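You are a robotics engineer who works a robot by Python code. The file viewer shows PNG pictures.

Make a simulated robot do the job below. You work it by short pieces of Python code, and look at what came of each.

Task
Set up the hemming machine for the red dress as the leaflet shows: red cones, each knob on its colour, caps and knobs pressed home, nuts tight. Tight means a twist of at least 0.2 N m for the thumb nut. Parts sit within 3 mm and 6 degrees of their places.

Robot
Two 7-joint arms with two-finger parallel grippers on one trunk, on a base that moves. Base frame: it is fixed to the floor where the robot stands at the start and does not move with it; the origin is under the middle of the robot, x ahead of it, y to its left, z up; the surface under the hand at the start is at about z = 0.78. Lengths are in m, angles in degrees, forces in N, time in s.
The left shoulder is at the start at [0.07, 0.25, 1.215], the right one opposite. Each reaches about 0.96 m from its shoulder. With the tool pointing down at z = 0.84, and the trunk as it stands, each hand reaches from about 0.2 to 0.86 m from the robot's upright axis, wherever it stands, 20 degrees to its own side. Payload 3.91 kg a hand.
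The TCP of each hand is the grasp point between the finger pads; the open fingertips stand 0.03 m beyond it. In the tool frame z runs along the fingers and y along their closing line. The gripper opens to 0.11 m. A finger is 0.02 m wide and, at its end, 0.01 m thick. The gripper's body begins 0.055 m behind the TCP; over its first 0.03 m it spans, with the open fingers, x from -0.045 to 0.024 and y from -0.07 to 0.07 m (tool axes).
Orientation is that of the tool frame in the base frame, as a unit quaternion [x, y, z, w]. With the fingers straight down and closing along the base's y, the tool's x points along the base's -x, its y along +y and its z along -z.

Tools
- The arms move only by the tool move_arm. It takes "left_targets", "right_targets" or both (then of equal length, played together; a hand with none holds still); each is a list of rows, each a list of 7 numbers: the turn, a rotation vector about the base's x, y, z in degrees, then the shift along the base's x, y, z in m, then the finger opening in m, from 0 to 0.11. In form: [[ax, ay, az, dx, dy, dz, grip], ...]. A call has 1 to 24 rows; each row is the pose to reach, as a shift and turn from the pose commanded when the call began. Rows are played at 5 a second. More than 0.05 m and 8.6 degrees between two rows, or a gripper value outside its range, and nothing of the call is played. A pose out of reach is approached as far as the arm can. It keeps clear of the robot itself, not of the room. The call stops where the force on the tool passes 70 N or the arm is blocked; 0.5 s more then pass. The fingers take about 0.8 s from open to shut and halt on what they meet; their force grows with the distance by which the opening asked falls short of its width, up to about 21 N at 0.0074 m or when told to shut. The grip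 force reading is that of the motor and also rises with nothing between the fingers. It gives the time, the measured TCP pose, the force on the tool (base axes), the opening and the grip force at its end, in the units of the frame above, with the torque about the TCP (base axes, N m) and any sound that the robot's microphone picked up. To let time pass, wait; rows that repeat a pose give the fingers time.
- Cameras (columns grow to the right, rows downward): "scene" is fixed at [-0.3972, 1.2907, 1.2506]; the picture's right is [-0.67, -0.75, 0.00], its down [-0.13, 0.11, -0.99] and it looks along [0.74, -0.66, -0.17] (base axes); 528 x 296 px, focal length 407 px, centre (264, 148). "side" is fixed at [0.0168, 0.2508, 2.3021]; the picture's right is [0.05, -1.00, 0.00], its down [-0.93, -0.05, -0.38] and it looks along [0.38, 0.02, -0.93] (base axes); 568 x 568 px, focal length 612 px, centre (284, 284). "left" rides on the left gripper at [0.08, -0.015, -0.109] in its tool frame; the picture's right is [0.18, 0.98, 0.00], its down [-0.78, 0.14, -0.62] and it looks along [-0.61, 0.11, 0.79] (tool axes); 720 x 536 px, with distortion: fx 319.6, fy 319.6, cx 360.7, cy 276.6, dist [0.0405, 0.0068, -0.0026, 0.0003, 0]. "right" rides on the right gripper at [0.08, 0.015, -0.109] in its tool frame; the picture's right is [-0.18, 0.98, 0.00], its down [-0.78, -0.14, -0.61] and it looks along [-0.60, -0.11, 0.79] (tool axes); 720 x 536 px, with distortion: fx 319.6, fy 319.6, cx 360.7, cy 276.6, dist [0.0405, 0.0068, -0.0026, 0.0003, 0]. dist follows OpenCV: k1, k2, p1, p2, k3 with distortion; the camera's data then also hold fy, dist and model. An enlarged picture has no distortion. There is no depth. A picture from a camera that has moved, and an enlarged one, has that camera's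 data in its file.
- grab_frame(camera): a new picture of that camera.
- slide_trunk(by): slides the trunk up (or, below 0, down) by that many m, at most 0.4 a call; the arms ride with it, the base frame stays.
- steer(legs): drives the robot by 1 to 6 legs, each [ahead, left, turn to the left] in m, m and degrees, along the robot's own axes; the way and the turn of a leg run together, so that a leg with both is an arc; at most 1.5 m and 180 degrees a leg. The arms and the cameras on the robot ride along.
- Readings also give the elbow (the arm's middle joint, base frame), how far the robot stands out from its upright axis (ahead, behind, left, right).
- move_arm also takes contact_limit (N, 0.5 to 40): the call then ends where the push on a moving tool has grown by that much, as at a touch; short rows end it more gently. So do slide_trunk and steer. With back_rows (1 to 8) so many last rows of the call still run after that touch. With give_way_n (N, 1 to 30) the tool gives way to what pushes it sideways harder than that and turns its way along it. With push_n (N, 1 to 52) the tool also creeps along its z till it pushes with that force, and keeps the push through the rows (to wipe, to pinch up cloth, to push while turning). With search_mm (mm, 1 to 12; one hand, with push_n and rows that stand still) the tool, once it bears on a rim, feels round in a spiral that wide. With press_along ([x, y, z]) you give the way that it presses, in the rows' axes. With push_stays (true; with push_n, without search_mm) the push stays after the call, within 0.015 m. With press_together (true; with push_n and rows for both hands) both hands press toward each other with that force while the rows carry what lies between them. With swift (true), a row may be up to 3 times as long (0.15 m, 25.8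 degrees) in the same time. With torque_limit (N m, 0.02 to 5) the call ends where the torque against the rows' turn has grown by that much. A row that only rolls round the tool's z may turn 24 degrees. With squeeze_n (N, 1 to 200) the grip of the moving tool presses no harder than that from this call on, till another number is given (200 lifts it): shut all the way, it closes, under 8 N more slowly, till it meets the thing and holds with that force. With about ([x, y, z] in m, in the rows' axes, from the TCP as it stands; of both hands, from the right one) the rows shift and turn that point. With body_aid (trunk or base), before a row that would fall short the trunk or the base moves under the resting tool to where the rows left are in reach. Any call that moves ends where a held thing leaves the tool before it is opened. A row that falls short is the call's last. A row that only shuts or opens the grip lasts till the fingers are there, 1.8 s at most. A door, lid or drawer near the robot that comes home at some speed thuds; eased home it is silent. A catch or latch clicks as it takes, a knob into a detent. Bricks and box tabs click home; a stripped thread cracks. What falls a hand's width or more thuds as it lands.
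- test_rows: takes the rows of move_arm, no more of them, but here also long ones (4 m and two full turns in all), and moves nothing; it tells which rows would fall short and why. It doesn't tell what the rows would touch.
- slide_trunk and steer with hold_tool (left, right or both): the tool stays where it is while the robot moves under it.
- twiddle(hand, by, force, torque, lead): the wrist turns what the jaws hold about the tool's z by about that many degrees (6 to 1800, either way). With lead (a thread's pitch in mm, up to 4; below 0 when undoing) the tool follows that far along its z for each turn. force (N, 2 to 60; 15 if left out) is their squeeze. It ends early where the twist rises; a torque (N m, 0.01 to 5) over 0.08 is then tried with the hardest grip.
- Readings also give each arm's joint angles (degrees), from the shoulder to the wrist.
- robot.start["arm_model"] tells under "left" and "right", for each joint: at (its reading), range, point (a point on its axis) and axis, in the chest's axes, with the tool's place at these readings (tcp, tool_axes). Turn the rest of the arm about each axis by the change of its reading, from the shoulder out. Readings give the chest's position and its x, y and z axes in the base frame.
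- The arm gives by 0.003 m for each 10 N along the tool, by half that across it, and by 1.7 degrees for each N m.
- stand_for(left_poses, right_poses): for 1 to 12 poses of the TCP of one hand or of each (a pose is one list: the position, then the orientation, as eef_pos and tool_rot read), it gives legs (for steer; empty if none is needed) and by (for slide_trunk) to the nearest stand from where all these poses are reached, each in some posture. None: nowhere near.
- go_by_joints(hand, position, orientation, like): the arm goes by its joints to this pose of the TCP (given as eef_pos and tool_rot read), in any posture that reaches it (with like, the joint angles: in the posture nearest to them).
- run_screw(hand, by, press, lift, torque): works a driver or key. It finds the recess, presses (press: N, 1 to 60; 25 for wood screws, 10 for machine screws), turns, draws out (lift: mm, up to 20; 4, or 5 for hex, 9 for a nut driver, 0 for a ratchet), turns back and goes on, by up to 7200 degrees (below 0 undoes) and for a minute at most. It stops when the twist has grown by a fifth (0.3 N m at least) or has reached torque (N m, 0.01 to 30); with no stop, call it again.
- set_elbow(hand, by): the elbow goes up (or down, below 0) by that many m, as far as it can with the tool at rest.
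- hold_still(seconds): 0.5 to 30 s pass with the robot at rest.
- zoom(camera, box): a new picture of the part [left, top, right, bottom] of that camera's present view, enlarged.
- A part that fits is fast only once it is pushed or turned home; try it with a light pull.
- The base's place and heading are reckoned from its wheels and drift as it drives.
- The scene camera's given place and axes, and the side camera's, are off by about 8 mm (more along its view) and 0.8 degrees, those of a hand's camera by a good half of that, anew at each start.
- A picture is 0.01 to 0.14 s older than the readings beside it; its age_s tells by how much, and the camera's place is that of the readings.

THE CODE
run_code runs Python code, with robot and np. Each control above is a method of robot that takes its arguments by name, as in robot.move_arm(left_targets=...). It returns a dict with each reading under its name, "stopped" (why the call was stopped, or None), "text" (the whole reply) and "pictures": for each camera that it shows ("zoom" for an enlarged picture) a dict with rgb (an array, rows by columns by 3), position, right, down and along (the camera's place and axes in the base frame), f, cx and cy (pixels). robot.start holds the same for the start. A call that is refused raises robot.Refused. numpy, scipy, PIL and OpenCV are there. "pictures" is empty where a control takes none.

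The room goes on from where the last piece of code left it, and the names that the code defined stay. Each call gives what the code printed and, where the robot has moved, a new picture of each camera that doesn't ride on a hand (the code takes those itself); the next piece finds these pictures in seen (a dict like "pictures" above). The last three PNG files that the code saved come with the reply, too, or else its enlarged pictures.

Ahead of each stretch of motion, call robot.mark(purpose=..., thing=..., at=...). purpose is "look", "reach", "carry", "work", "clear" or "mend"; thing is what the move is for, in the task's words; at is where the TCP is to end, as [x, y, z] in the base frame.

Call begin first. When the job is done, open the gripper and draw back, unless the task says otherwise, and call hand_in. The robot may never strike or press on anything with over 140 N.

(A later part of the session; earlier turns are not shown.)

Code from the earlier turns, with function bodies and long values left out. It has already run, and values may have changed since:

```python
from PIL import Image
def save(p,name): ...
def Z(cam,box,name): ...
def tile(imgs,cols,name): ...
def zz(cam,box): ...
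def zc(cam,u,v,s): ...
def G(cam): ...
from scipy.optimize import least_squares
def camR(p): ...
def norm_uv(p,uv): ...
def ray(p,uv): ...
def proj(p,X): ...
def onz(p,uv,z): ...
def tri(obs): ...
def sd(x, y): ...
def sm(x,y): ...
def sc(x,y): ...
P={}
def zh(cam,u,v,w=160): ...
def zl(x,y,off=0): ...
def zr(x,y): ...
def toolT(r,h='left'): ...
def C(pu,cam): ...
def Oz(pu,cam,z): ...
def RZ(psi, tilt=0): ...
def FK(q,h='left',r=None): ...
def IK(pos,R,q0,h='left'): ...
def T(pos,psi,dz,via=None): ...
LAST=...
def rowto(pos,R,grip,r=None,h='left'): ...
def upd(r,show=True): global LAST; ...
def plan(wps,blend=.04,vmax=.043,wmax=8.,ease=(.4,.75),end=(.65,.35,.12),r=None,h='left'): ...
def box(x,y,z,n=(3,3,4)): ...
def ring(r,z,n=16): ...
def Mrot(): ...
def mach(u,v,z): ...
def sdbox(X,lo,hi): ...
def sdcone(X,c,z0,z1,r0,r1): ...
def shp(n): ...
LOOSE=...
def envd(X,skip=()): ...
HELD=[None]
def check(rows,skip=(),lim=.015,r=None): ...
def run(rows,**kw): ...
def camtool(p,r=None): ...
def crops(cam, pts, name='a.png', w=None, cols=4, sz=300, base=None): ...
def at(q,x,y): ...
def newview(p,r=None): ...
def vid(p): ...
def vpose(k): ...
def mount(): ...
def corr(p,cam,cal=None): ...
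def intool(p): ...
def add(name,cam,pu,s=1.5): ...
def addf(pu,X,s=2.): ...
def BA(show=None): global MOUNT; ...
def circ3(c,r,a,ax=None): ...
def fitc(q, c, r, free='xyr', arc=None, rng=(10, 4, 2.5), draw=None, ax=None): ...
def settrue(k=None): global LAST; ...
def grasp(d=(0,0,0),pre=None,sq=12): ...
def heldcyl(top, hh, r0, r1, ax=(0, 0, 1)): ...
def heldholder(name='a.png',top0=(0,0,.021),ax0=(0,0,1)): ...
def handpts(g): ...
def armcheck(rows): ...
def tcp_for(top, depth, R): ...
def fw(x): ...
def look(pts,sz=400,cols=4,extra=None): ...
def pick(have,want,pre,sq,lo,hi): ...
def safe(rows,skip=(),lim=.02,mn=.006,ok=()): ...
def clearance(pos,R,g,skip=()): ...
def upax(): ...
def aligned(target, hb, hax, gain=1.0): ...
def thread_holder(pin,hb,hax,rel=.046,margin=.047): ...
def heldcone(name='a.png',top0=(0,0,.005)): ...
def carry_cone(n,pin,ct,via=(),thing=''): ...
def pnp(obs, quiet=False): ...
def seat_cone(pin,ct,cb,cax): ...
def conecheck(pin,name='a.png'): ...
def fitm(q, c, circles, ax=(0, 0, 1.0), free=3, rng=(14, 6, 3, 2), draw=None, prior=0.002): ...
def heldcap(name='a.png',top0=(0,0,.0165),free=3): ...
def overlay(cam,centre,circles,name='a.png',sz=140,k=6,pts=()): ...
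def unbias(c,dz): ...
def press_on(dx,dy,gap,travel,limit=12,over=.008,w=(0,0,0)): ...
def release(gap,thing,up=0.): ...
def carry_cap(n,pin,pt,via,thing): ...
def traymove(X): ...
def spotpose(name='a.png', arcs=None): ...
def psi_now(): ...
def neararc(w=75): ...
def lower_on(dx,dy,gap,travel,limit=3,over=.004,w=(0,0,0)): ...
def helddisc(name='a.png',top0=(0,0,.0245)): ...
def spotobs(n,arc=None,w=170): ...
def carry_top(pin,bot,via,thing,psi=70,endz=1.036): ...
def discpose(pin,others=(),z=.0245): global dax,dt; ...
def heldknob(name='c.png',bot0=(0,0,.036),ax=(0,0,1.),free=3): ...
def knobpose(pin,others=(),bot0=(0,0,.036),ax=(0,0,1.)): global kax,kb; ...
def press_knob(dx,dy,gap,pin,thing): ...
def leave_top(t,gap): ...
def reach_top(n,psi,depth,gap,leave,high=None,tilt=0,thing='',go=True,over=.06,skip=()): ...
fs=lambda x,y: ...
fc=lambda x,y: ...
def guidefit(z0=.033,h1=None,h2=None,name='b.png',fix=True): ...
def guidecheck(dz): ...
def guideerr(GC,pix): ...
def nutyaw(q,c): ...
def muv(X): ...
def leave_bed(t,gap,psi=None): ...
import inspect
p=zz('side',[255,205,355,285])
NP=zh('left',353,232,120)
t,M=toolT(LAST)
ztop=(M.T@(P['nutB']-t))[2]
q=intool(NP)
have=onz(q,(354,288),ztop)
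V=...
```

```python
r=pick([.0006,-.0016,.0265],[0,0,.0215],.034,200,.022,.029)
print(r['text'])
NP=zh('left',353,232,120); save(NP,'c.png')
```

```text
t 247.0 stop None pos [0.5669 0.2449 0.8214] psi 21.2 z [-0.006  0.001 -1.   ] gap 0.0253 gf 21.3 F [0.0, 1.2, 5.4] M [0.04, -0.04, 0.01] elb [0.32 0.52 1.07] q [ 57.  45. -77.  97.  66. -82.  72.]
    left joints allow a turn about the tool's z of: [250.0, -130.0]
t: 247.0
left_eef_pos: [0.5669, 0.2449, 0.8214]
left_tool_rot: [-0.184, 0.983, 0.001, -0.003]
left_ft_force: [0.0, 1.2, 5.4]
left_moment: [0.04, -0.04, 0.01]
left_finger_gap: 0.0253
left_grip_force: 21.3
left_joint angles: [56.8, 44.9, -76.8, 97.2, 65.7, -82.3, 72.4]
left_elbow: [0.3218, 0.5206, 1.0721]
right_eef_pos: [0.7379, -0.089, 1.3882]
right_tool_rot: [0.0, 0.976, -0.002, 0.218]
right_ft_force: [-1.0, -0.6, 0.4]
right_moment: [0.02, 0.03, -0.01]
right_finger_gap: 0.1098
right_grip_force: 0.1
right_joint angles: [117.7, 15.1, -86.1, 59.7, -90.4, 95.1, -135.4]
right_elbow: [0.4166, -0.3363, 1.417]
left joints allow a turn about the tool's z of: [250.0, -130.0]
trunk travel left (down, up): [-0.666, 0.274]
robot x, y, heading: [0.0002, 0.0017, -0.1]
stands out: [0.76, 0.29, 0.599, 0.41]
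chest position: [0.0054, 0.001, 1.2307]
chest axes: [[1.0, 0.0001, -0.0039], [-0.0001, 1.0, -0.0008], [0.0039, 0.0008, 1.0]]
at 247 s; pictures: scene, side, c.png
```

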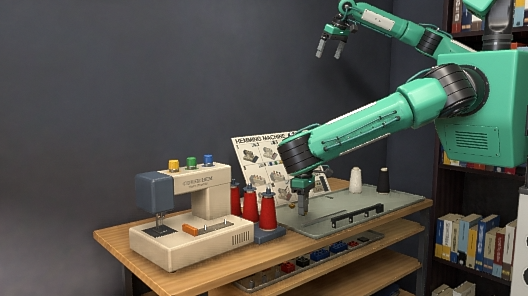

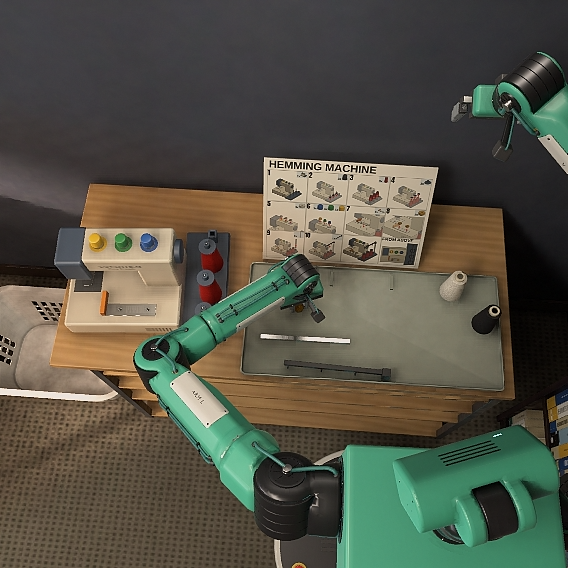

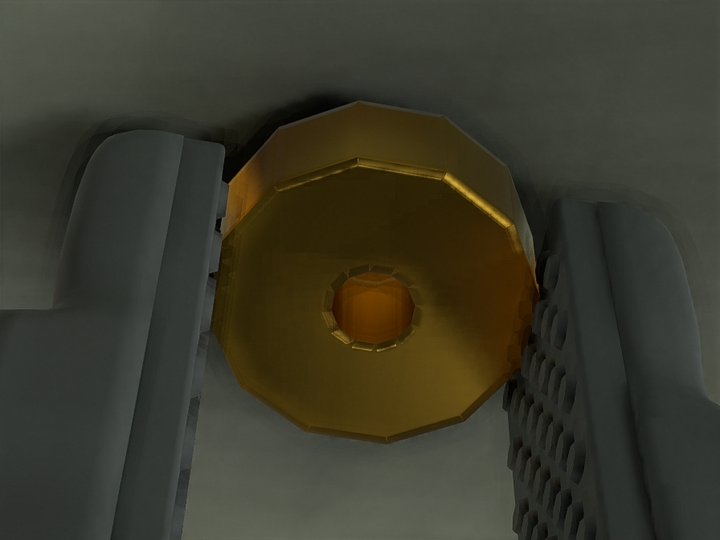

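```python
q=intool(NP)
V=[(358,158),(448,172),(517,226),(522,374),(464,422),(387,444),(307,431),(240,385),(214,316),(275,185)]
ang=None
def fitnut(q,V,Rv=None):
    def f(x):
        X=np.array([onz(q,v,x[2]) for v in V]); d=(X-np.r_[x[:2],x[2]])[:,:2]; a=np.arctan2(d[:,1],d[:,0]); a0=np.radians(15)+x[3]
        k=np.round((a-a0)/np.radians(30)); aa=a0+k*np.radians(30)
        return (d-Rv*np.stack([np.cos(aa),np.sin(aa)],1)).ravel()*1000
    s=least_squares(f,[0,0,.024,0],x_scale=1e-3,loss='soft_l1',f_scale=.1); return s.x,np.abs(s.fun).max()
for Rv in(.013,.0133,.01346): print(Rv,fitnut(q,V,Rv))
print(onz(q,(372,309),.0235))
# lower edge of the knurl
for v in [(359,100),(444,116),(278,128)]:
    print([onz(q,v,z).round(4) for z in(.032,.034,.036)])
```

```text
0.013 (array([ 0.0025, -0.0002,  0.0206,  0.0176]), np.float64(0.4167215158343667))
0.0133 (array([0.0007, 0.0001, 0.0235, 0.0176]), np.float64(0.4264300791614224))
0.01346 (array([-0.0003,  0.0003,  0.0251,  0.0176]), np.float64(0.4316067446808133))
[ 0.0006 -0.0001  0.0235]
[array([ 0.0142, -0.0034,  0.032 ]), array([ 0.0133, -0.0033,  0.034 ]), array([ 0.0123, -0.0032,  0.036 ])]
[array([0.014 , 0.0034, 0.032 ]), array([0.0131, 0.0036, 0.034 ]), array([0.0121, 0.0039, 0.036 ])]
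[array([ 0.0107, -0.0094,  0.032 ]), array([ 0.0097, -0.0094,  0.034 ]), array([ 0.0087, -0.0093,  0.036 ])]
at 247 s; pictures: none, as the robot has not moved
```

```python
NT=np.array([.0006,0,.0236]); NB=NT+[0,0,.0144]
LOOSE.pop('nutB',None); HELD[0]=heldcyl(NT,.0144,.013,.0133)
for st in('st1','st2'):
  for psi in(110,100,95,90,45,0,-45,-90,-110,-115,-120,-125):
    print(st,psi,[(round(c[0]*1000,1),c[1]) for c in [clearance(np.r_[P[st][:2],z],RZ(psi),.034,skip=(st,'gplate')) for z in(.887,.904)]])
t,M=toolT(LAST); Rg=RZ(92); g=P['st1']+[0,0,.006]-Rg.apply(NB)
wps=[(t+[0,0,.05],None,0,.03),(np.r_[.53,.35,1.0],RZ(35),0,.08),(np.r_[.485,.55,1.01],RZ(80),0,.06),(g+[-.008,-.01,.06],Rg,0,.04),(g,)]
rows=plan(wps); safe(rows,skip=('st1',)); armcheck(rows); print(g)
print(robot.test_rows(left_targets=rows.tolist())['text'])
```

```text
st1 110 [(np.float64(3.2), 'cam-column'), (np.float64(3.2), 'cam-column')]
st1 100 [(np.float64(7.0), 'body-marm'), (np.float64(7.0), 'body-marm')]
st1 95 [(np.float64(8.7), 'body-marm'), (np.float64(8.7), 'body-marm')]
st1 90 [(np.float64(8.5), 'body-marm'), (np.float64(8.5), 'body-marm')]
st1 45 [(np.float64(7.3), 'finger-gfence'), (np.float64(9.4), 'body-marm')]
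st1 0 [(np.float64(6.6), 'finger-gfence'), (np.float64(9.2), 'finger-gfence')]
st1 -45 [(np.float64(7.3), 'body-marm'), (np.float64(7.3), 'body-marm')]
st1 -90 [(np.float64(8.5), 'body-marm'), (np.float64(8.5), 'body-marm')]
st1 -110 [(np.float64(4.7), 'body-marm'), (np.float64(4.7), 'body-marm')]
st1 -115 [(np.float64(4.9), 'body-marm'), (np.float64(4.9), 'body-marm')]
st1 -120 [(np.float64(2.9), 'cam-head'), (np.float64(2.9), 'cam-head')]
st1 -125 [(np.float64(-4.4), 'cam-head'), (np.float64(-4.0), 'cam-head')]
st2 110 [(np.float64(5.0), 'body-column'), (np.float64(5.0), 'body-column')]
st2 100 [(np.float64(7.0), 'body-column'), (np.float64(7.0), 'body-column')]
st2 95 [(np.float64(8.7), 'body-column'), (np.float64(8.7), 'body-column')]
st2 90 [(np.float64(8.5), 'body-marm'), (np.float64(8.5), 'body-marm')]
st2 45 [(np.float64(9.4), 'body-column'), (np.float64(9.4), 'body-column')]
st2 0 [(np.float64(10.0), 'finger-bed'), (np.float64(18.8), 'body-marm')]
st2 -45 [(np.float64(7.4), 'body-marm'), (np.float64(7.4), 'body-marm')]
st2 -90 [(np.float64(8.5), 'body-marm'), (np.float64(8.5), 'body-marm')]
st2 -110 [(np.float64(4.7), 'body-column'), (np.float64(4.7), 'body-column')]
st2 -115 [(np.float64(4.9), 'body-column'), (np.float64(4.9), 'body-column')]
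st2 -120 [(np.float64(5.5), 'body-column'), (np.float64(5.5), 'body-column')]
st2 -125 [(np.float64(-0.4), 'cam-marm'), (np.float64(0.0), 'cam-marm')]
18 rows; close: {'finger-tray': (14.4, 0), 'held-tray': (6.4, 0), 'body-marm': (9.3, 17)}
arm (np.float64(0.062), 'marm', 17) ik err 0.0 q [ 57.  79. -69.  74.  87. -77.  86.] elbow [0.16 0.64 1.18]
[0.5161 0.694  0.9099]
every row is in reach
at 247 s; pictures: scene, side
```

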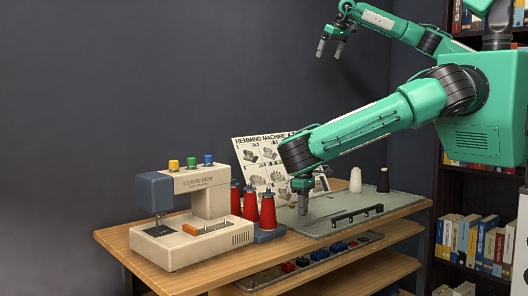

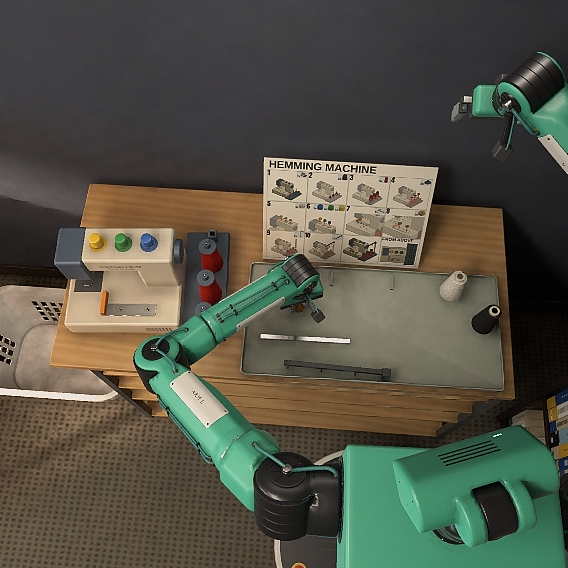

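```python
t,M=toolT(LAST); Rg=RZ(12); g=P['st1']+[0,0,.007]-Rg.apply(NB)
wps=[(t+[0,0,.05],None,0,.03),(np.r_[.53,.35,1.0],RZ(18),0,.08),(np.r_[.49,.55,1.005],RZ(14),0,.06),(g+[-.003,-.003,.055],Rg,0,.04),(g,)]
rows=plan(wps); safe(rows,skip=('st1',)); armcheck(rows); print(g)
robot.mark(purpose='carry',thing='first thumb nut',at=(g-[0,0,.01]).tolist()); r=run(rows)
Q=look(['st2'],extra={'st1':P['st1']})
q,d=overlay('scene',P['st1']+[0,0,.006],[(P['st1'],.003)],'c.png')
```

```text
17 rows; close: {'finger-tray': (14.5, 0), 'held-tray': (6.6, 0), 'body-marm': (16.7, 16), 'finger-gfence': (16.7, 16)}
arm (np.float64(0.062), 'marm', 16) ik err 0.0 q [ 58.  79. -71.  74.  88. -77.   6.] elbow [0.16 0.64 1.19]
[0.5167 0.6935 0.9109]
t 250.9 stop None pos [0.5159 0.6939 0.9063] psi 12.3 z [ 0.002  0.    -1.   ] gap 0.0253 gf 21.2 F [0.8, 0.6, -0.1] M [-0.01, 0.05, 0.01] elb [0.15 0.64 1.19] q [ 57.  79. -70.  75.  87. -76.   7.]
    left joints allow a turn about the tool's z of: [180.0, -160.0]
at 251 s; pictures: scene, side, a.png, b.png, c.png
```

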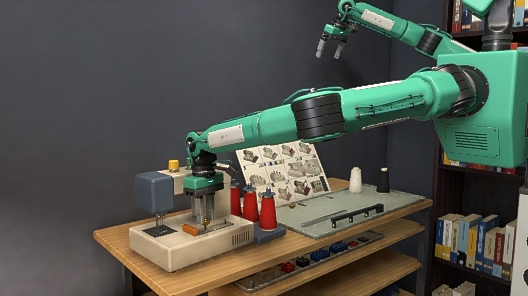

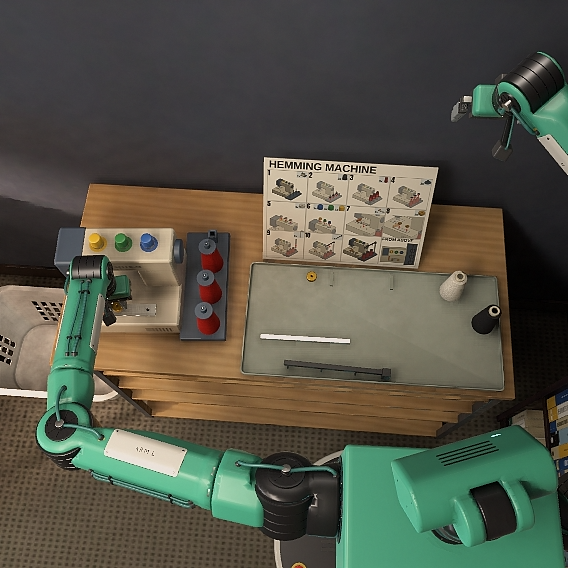

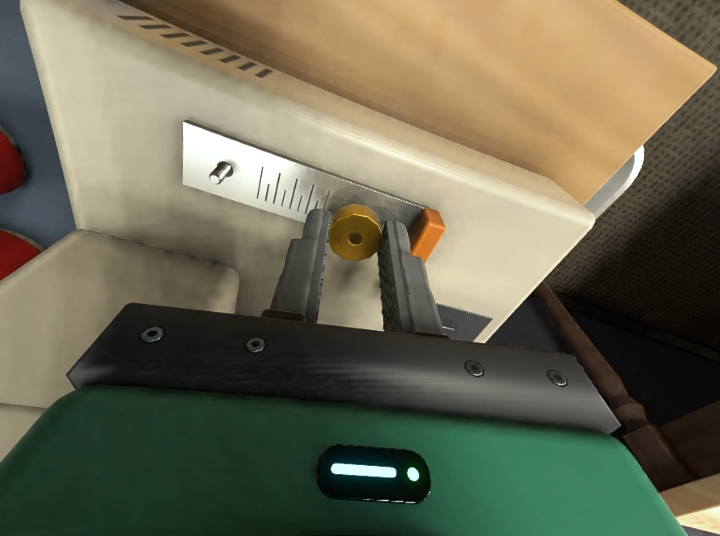

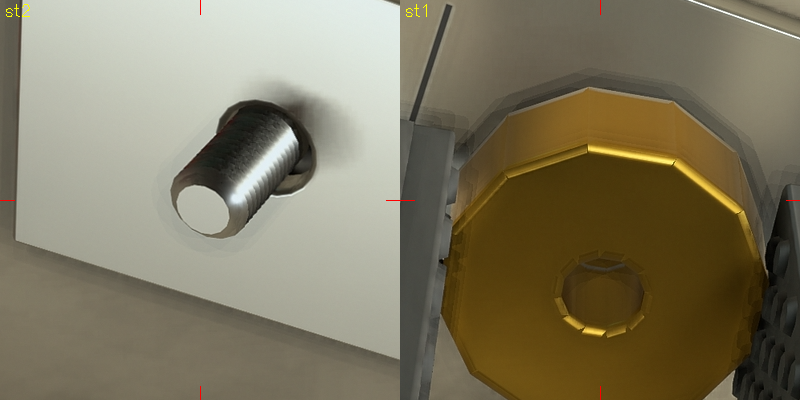

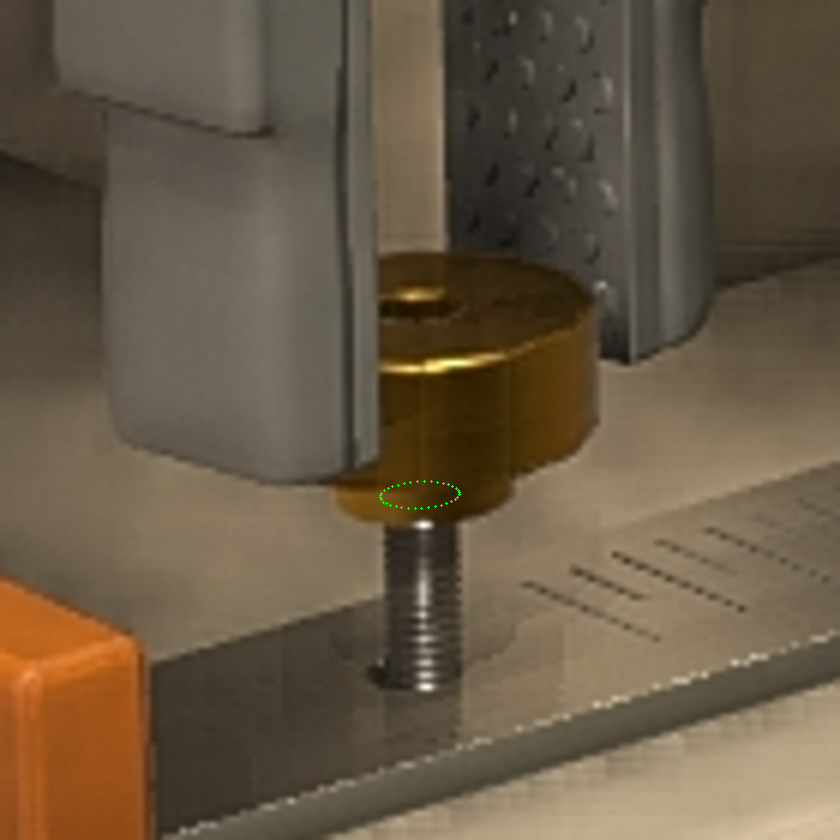

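```python
pnp([('st2',at(Q['st2'],202,209),1.)])
t,M=toolT(LAST); print(t,t+M@NB,(t+M@NB-P['st1'])*1000)
qn=intool(Q['st1']); V=[(587,145),(677,159),(745,213),(768,288),(447,325),(505,172)]
print(fitnut(qn,[at(Q['st1'],*v)[1] for v in V],.0133), onz(qn,at(Q['st1'],602,293)[1],.0236))
q,d=overlay('side',t+M@NT,[(P['st1']+[0,0,.015],.0133),(P['st1']+[0,0,.015],.0035),(P['st2'],.002)],'c.png',sz=240,k=4)
print([k for k in P])
```

```text
pnp [ 0.    0.01 -0.01] [-0.6 -0.3 -0.2] res mm [0.01]
[0.5151 0.6933 0.9065] [0.5146 0.6931 0.8685] [-1.5196 -0.2405  2.547 ]
(array([0.0006, 0.0001, 0.0232, 0.0024]), np.float64(1.3534458594469536)) [ 0.0007 -0.0001  0.0236]
['capA', 'holA', 'discA', 'nutA', 'nutB', 'coneA', 'coneB', 'coneC', 'capB', 'capC', 'holB', 'holC', 'discB', 'kG', 'kB', 'kY', 'g1', 'g2', 'pin1', 'pin2', 'pin3', 'pY', 'pG', 'st1', 'st2', 'bB', 'bG', 'bY', 'coneK', 'coneW', 'discC', 'gc1', 'gc2', 'np1', 'np2', 'pin1b', 'pin2b', 'pin3b', 'pB', 'sk1', 'sk2', 'sk3', 'sk4', 'sk2b', 'sk3b', 'sk4b', 'nutA_0', 'nutB_0', 'discA_0', 'discB_0', 'discC_0', 'kG_0', 'kB_0', 'kY_0', 'g1_0', 'g2_0', 'gc1_0', 'gc2_0', 'coneW_0', 'coneK_0', 'fence']
at 251 s; pictures: c.png
```

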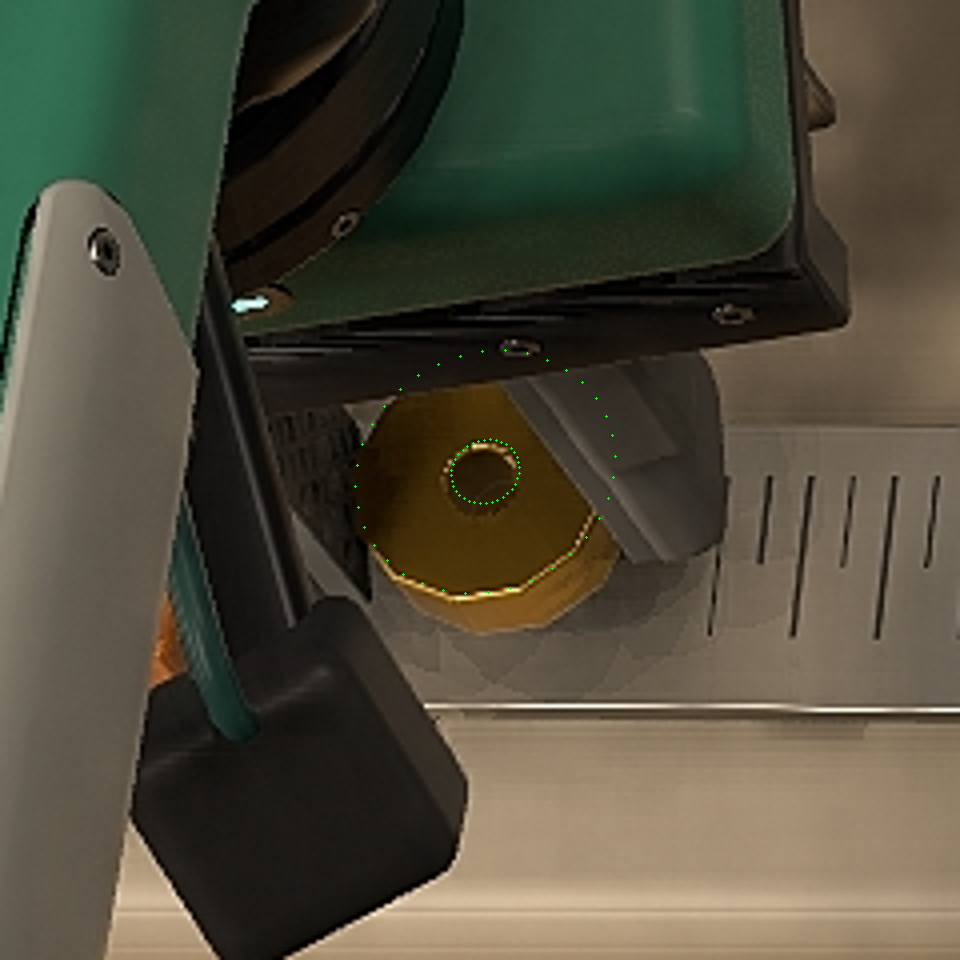

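```python
qs=q; qc,_=overlay('scene',P['st1']+[0,0,.006],[(P['st1']+[0,0,.0148],.0035)],'c.png')
X,e=tri([(qs,(483/4,478/4)),(qc,(420/6,307/6))]); print(X,e,(X-P['st1'])*1000)
qs2,d2=overlay('side',P['st2'],[(P['st2'],.002)],'b.png',sz=80,k=8)
```

```text
[0.5154 0.6934 0.8811] [0.0, 0.0] [-0.7774  0.0715 15.2314]
at 251 s; pictures: c.png, b.png
```

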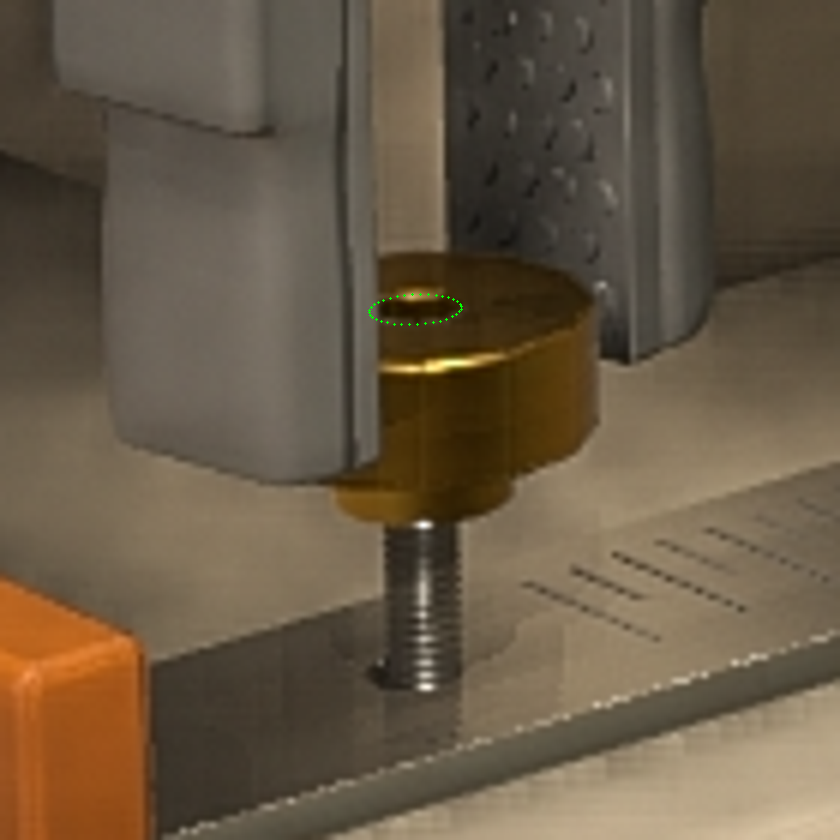

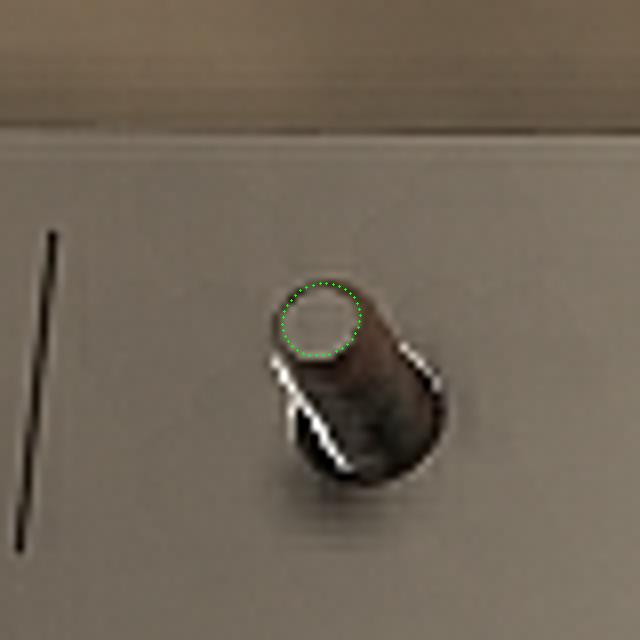

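```python
rows=[[0,0,0,.0006,-.0001,-z,0] for z in(.0003,.002,.005,.008,.011,.014,.017)]
r=run(rows,contact_limit=4)
qc,_=overlay('scene',P['st1']+[0,0,.0],[(P['st1'],.003)],'c.png')
```

```text
t 252.2 stop stopped in row 4 (left hand): the force on the tool changed by as much as was asked; the commanded pose now lies on the row's line, as far along as the tool got pos [0.5137 0.6925 0.9057] psi 12.3 z [ 0.002  0.    -1.   ] gap 0.0253 gf 21.2 F [1.0, -0.4, -0.8] M [0.05, -0.02, -0.01] elb [0.15 0.64 1.19] q [ 57.  79. -70.  75.  87. -76.   7.]
    left joints allow a turn about the tool's z of: [180.0, -160.0] | stopped in row 4 (left hand): the force on the tool changed by as much as was asked; the commanded pose now lies on the row's line, as far along as the tool got
at 252 s; pictures: scene, side, c.png
```

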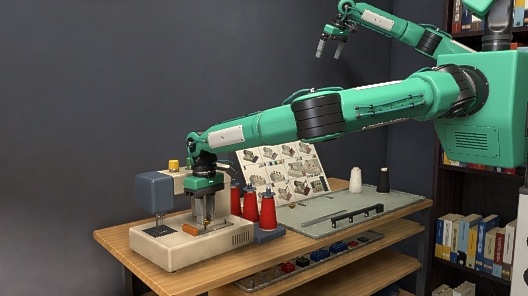

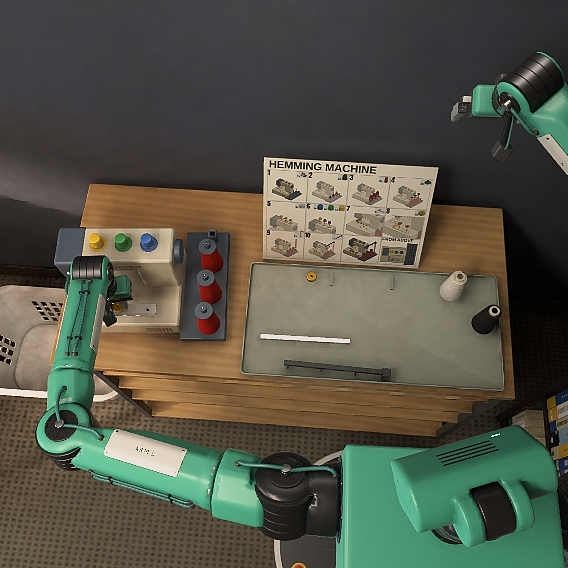

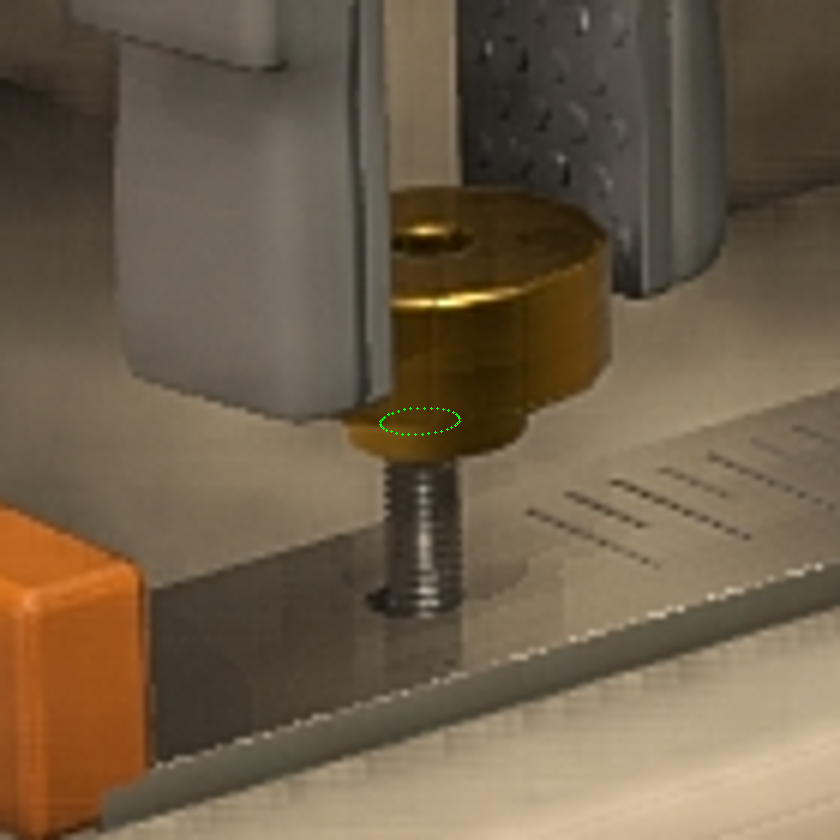

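```python
qs,d=overlay('side',P['st1']+[0,0,.0148],[(P['st1']+[0,0,.0148],.0133),(P['st1']+[0,0,.0148],.0035)],'a.png',sz=100,k=8)
qc,d=overlay('scene',P['st1']+[0,0,.0148],[(P['st1']+[0,0,.0148],.0035),(P['st1']+[0,0,.0],.0067)],'b.png',sz=100,k=8)
```

```text
at 252 s; pictures: a.png, b.png
```

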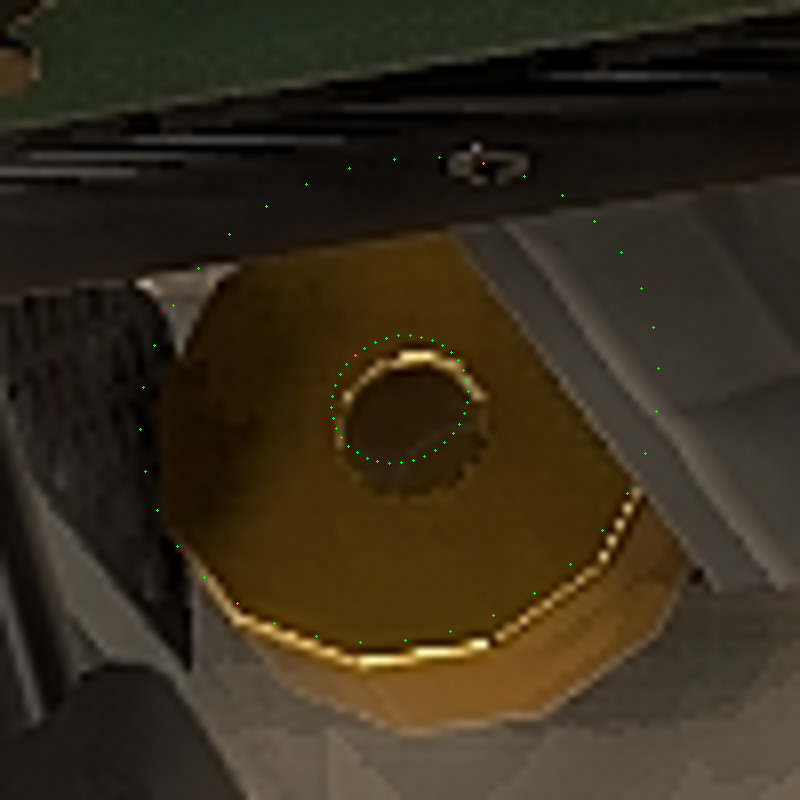

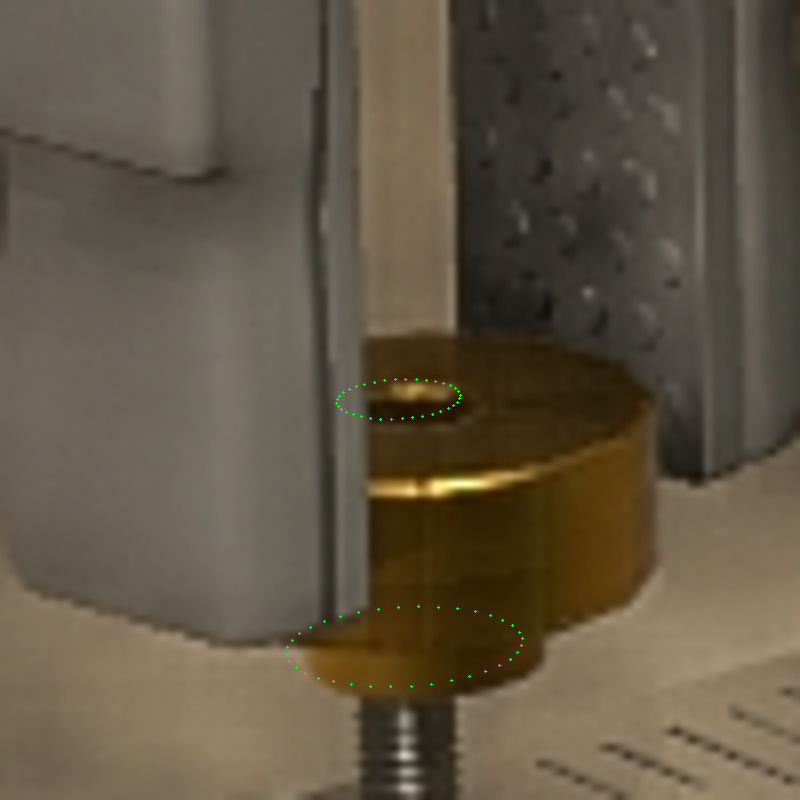

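```python
X,e=tri([(qs,(411/8,423/8)),(qc,(420/8,404/8))]); print(e,(X-P['st1'])*1000)
dd=P['st1']+[-.0001,-.0001,0]-X
r=run([[0,0,0,dd[0],dd[1],.0002,0]])
def nutcheck(st,h=.0148):
    qs,d1=overlay('side',P[st]+[0,0,h],[(P[st]+[0,0,h],.0133),(P[st]+[0,0,h],.0035)],'a.png',sz=100,k=8)
    qc,d2=overlay('scene',P[st]+[0,0,h],[(P[st]+[0,0,h],.0035),(P[st]+[0,0,h-.0144],.0067)],'a.png',sz=100,k=8)
    tile([d1,d2],2,'a.png'); return qs,qc
qs,qc=nutcheck('st1')
```

```text
[0.0, 0.0] [-1.1887 -0.6979 14.6456]
t 252.9 stop None pos [0.5151 0.6931 0.9063] psi 12.2 z [ 0.002 -0.002 -1.   ] gap 0.0253 gf 21.6 F [0.5, -0.6, -0.4] M [0.02, -0.02, -0.05] elb [0.15 0.64 1.18] q [ 57.  79. -70.  74.  87. -76.   7.]
    left joints allow a turn about the tool's z of: [170.0, -160.0]
at 253 s; pictures: scene, side, a.png
```

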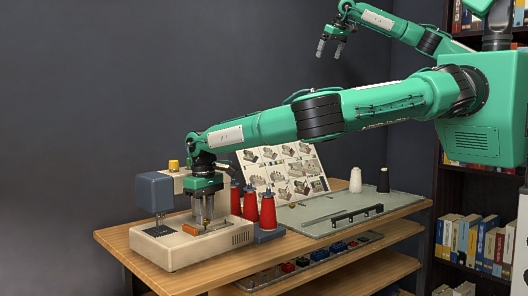

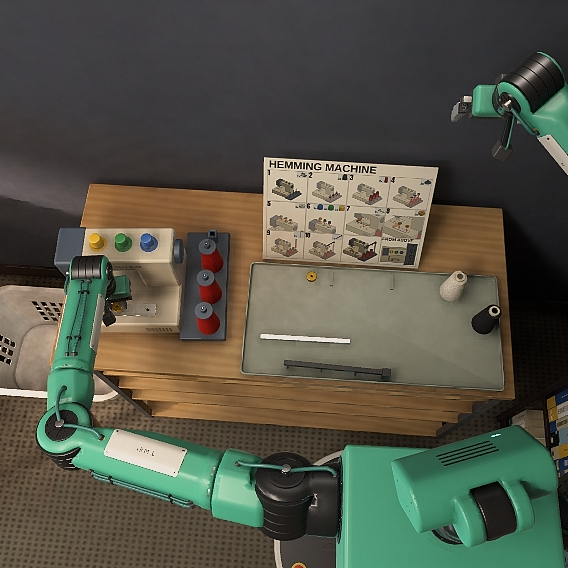

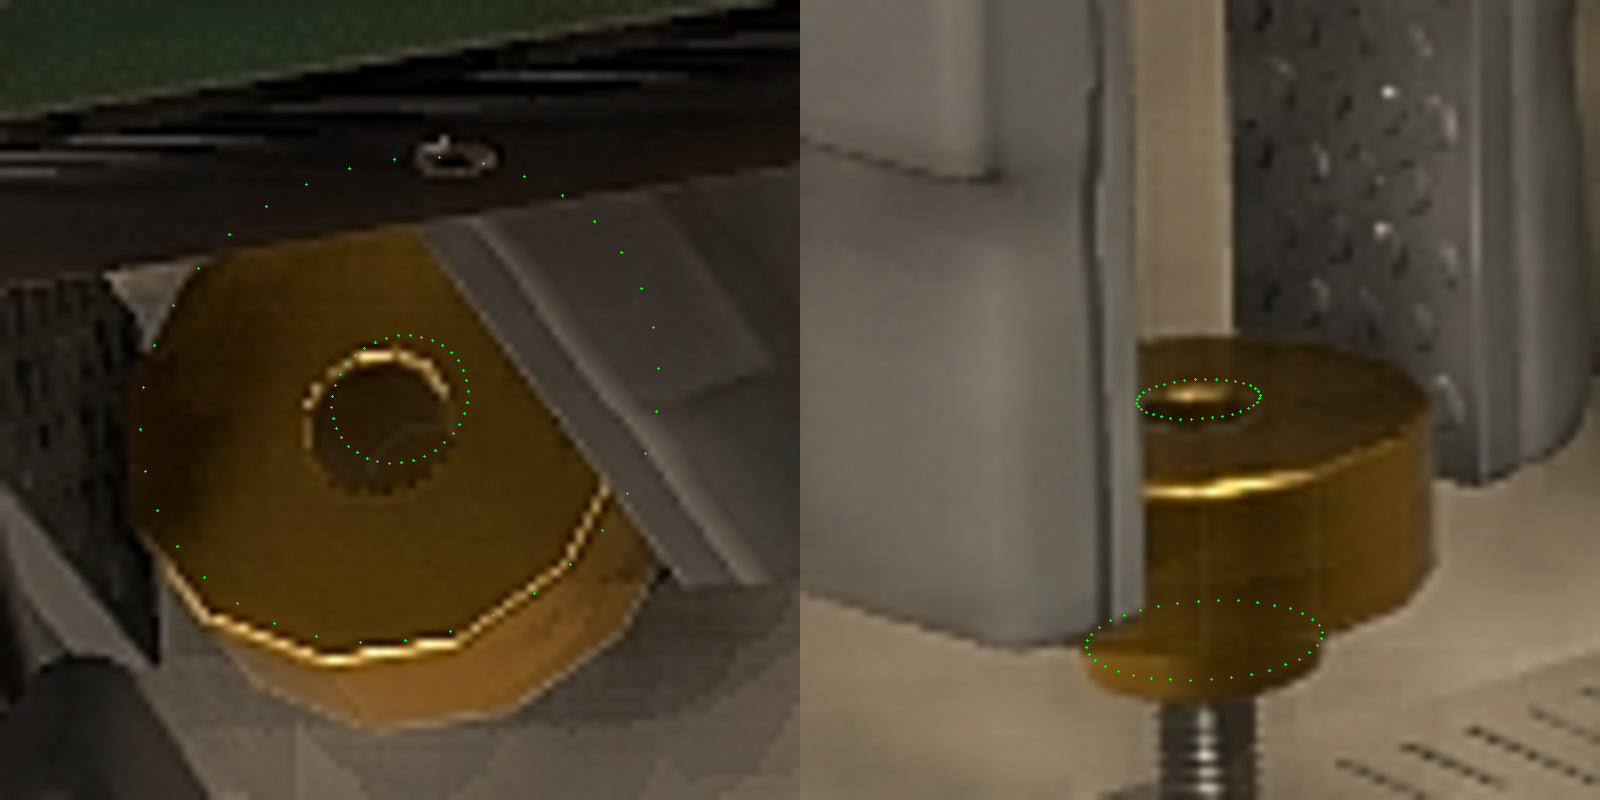

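```python
X,e=tri([(qs,(377/8,421/8)),(qc,((1196-800)/8,407/8))]); print(e,(X-P['st1'])*1000)
dd=P['st1']+[-.0001,-.0001,0]-X
r=run([[0,0,0,dd[0]*k,dd[1]*k,0,0] for k in(.6,1,1,1)],push_n=4)
print(r['text'][-400:])
qs,qc=nutcheck('st1')
```

```text
[0.0, 0.0] [-1.2587  0.9849 14.8751]
t 254.0 stop None pos [0.5157 0.6916 0.9   ] psi 12.2 z [ 0.002  0.    -1.   ] gap 0.0253 gf 21.1 F [-0.5, -0.8, -0.6] M [0.02, 0.04, 0.02] elb [0.15 0.64 1.18] q [ 57.  78. -70.  74.  87. -76.   7.]
    left joints allow a turn about the tool's z of: [170.0, -160.0]
es: [117.7, 15.1, -86.1, 59.5, -90.4, 95.2, -135.6]
right_elbow: [0.4171, -0.3324, 1.4146]
left joints allow a turn about the tool's z of: [170.0, -160.0]
trunk travel left (down, up): [-0.666, 0.274]
robot x, y, heading: [0.0002, 0.0017, -0.1]
stands out: [0.76, 0.29, 0.752, 0.409]
chest position: [0.0047, 0.0019, 1.2301]
chest axes: [[1.0, 0.0, -0.0038], [0.0, 1.0, -0.002], [0.0038, 0.002, 1.0]]
at 254 s; pictures: scene, side, a.png
```

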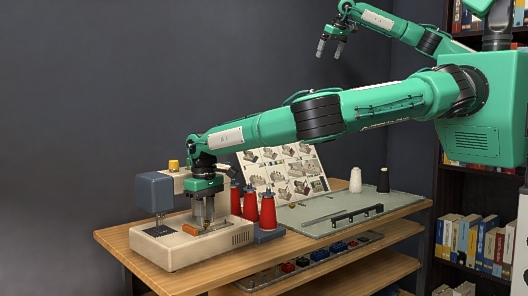

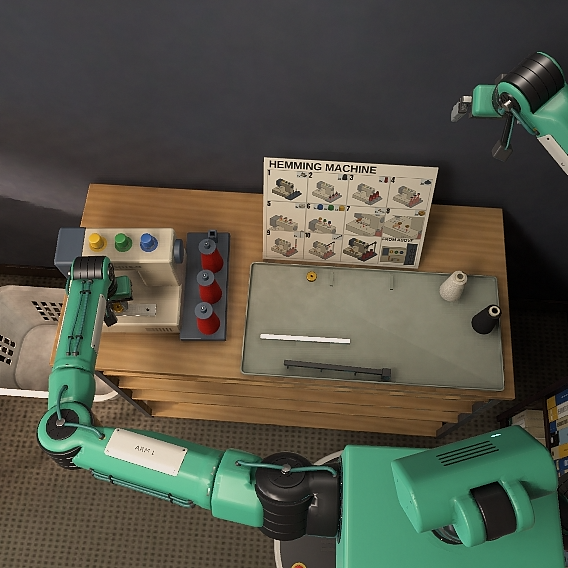

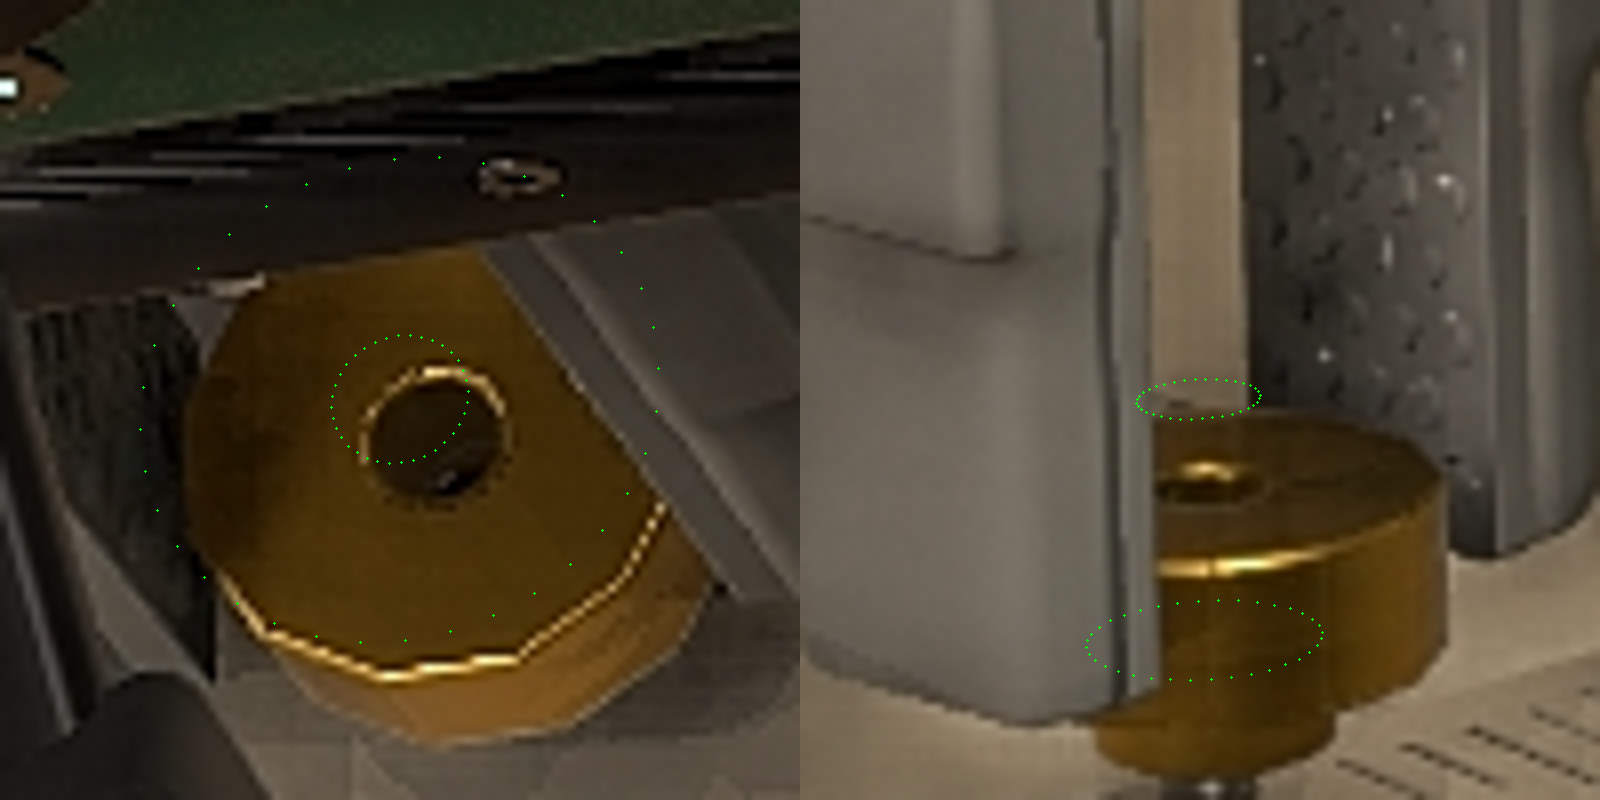

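```python
r=run([[0,0,0,0,0,-z,0] for z in(.002,.005,.008,.011,.013)],contact_limit=4)
def nutview(st,name='a.png'):
    qc,d=overlay('scene',P[st]-[0,0,.002],[(np.r_[P[st][:2],.851],.0067),(P[st],.003)],name,sz=130,k=6); return qc
qc=nutview('st1')
```

```text
t 255.3 stop stopped in row 4 (left hand): the force on the tool changed by as much as was asked; the commanded pose now lies on the row's line, as far along as the tool got pos [0.5168 0.6923 0.8951] psi 12.3 z [ 0.006  0.001 -1.   ] gap 0.0253 gf 20.9 F [0.7, 1.7, -0.2] M [0.04, -0.02, -0.02] elb [0.16 0.64 1.18] q [ 56.  78. -70.  74.  87. -75.   7.]
    left joints allow a turn about the tool's z of: [170.0, -160.0] | stopped in row 4 (left hand): the force on the tool changed by as much as was asked; the commanded pose now lies on the row's line, as far along as the tool got
at 255 s; pictures: scene, side, a.png
```

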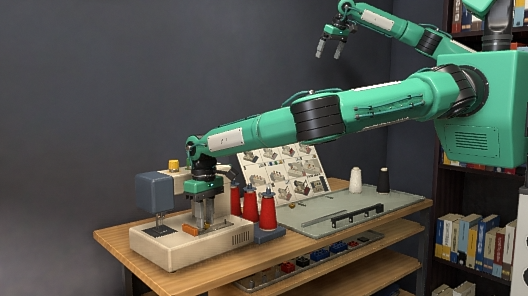

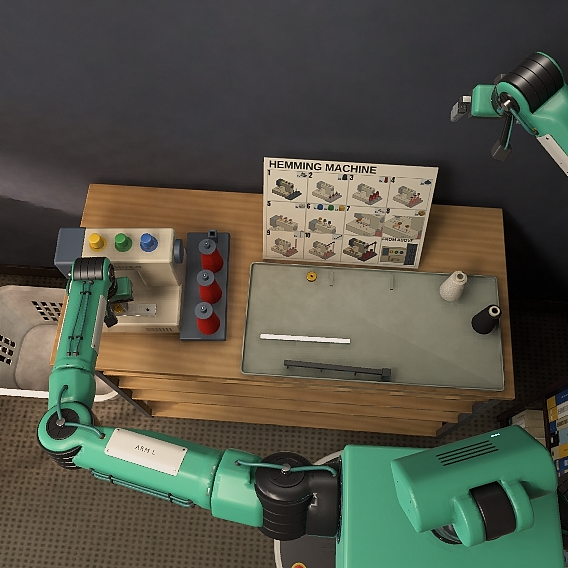

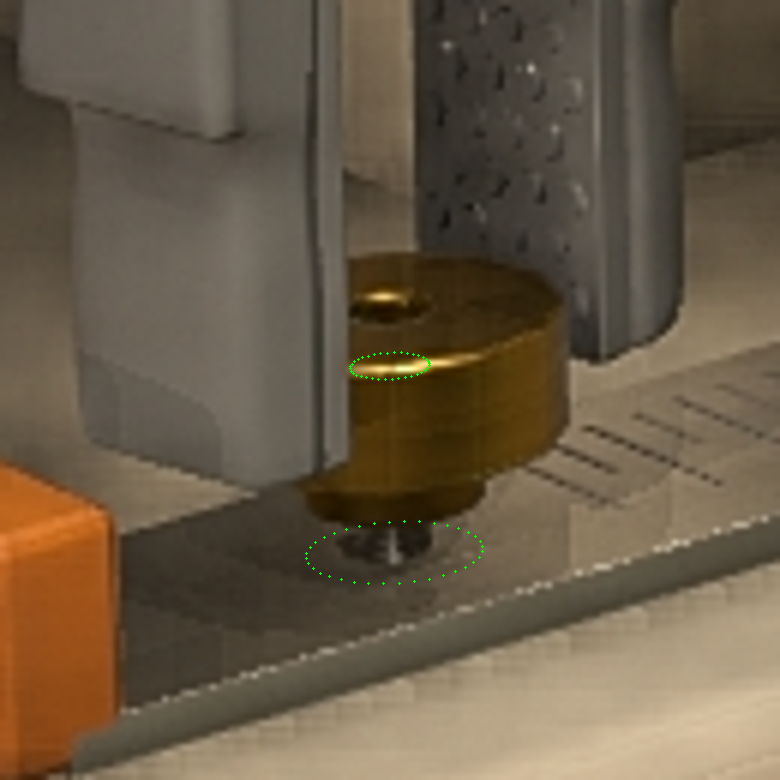

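```python
robot.mark(purpose='work',thing='first thumb nut',at=[*P['st1'][:2],.890])
r=robot.twiddle(hand='left',by=120,force=15,torque=.3,lead=1.0); upd(r); print(r['text'])
qc=nutview('st1')
```

```text
t 262.0 stop None pos [0.5154 0.6919 0.8957] psi -107.8 z [ 0.001 -0.002 -1.   ] gap 0.0407 gf 0.0 F [-1.0, -0.1, 0.7] M [0.01, -0.02, 0.02] elb [0.15 0.64 1.16] q [  43.   77.  -52.   74.   83.  -79. -113.]
    fingers rolled: 120.0 | strokes: 2
t: 262.0
left_eef_pos: [0.5154, 0.6919, 0.8957]
left_tool_rot: [0.808, 0.589, 0.0, 0.001]
left_ft_force: [-1.0, -0.1, 0.7]
left_mean force: [-0.22, 0.51, -0.28]
left_moment: [0.01, -0.02, 0.02]
left_finger_gap: 0.0407
left_grip_force: 0.0
left_joint angles: [42.7, 76.9, -51.7, 74.2, 82.9, -79.3, -113.3]
left_elbow: [0.1512, 0.636, 1.1596]
right_eef_pos: [0.7382, -0.0887, 1.3881]
right_tool_rot: [-0.001, 0.976, -0.002, 0.218]
right_ft_force: [0.1, -0.2, -0.6]
right_mean force: [-0.22, -0.12, 0.16]
right_moment: [-0.02, 0.04, -0.02]
right_finger_gap: 0.1098
right_grip_force: 0.1
right_joint angles: [117.9, 15.0, -86.0, 59.1, -90.3, 95.3, -135.8]
right_elbow: [0.4136, -0.3332, 1.4119]
trunk travel left (down, up): [-0.666, 0.274]
robot x, y, heading: [0.0002, 0.0017, -0.1]
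stands out: [0.76, 0.29, 0.797, 0.408]
chest position: [0.0047, 0.0015, 1.2287]
chest axes: [[1.0, 0.0, -0.0038], [0.0, 1.0, -0.0019], [0.0038, 0.0019, 1.0]]
fingers rolled: 120.0
strokes: 2
at 262 s; pictures: scene, side, a.png
```

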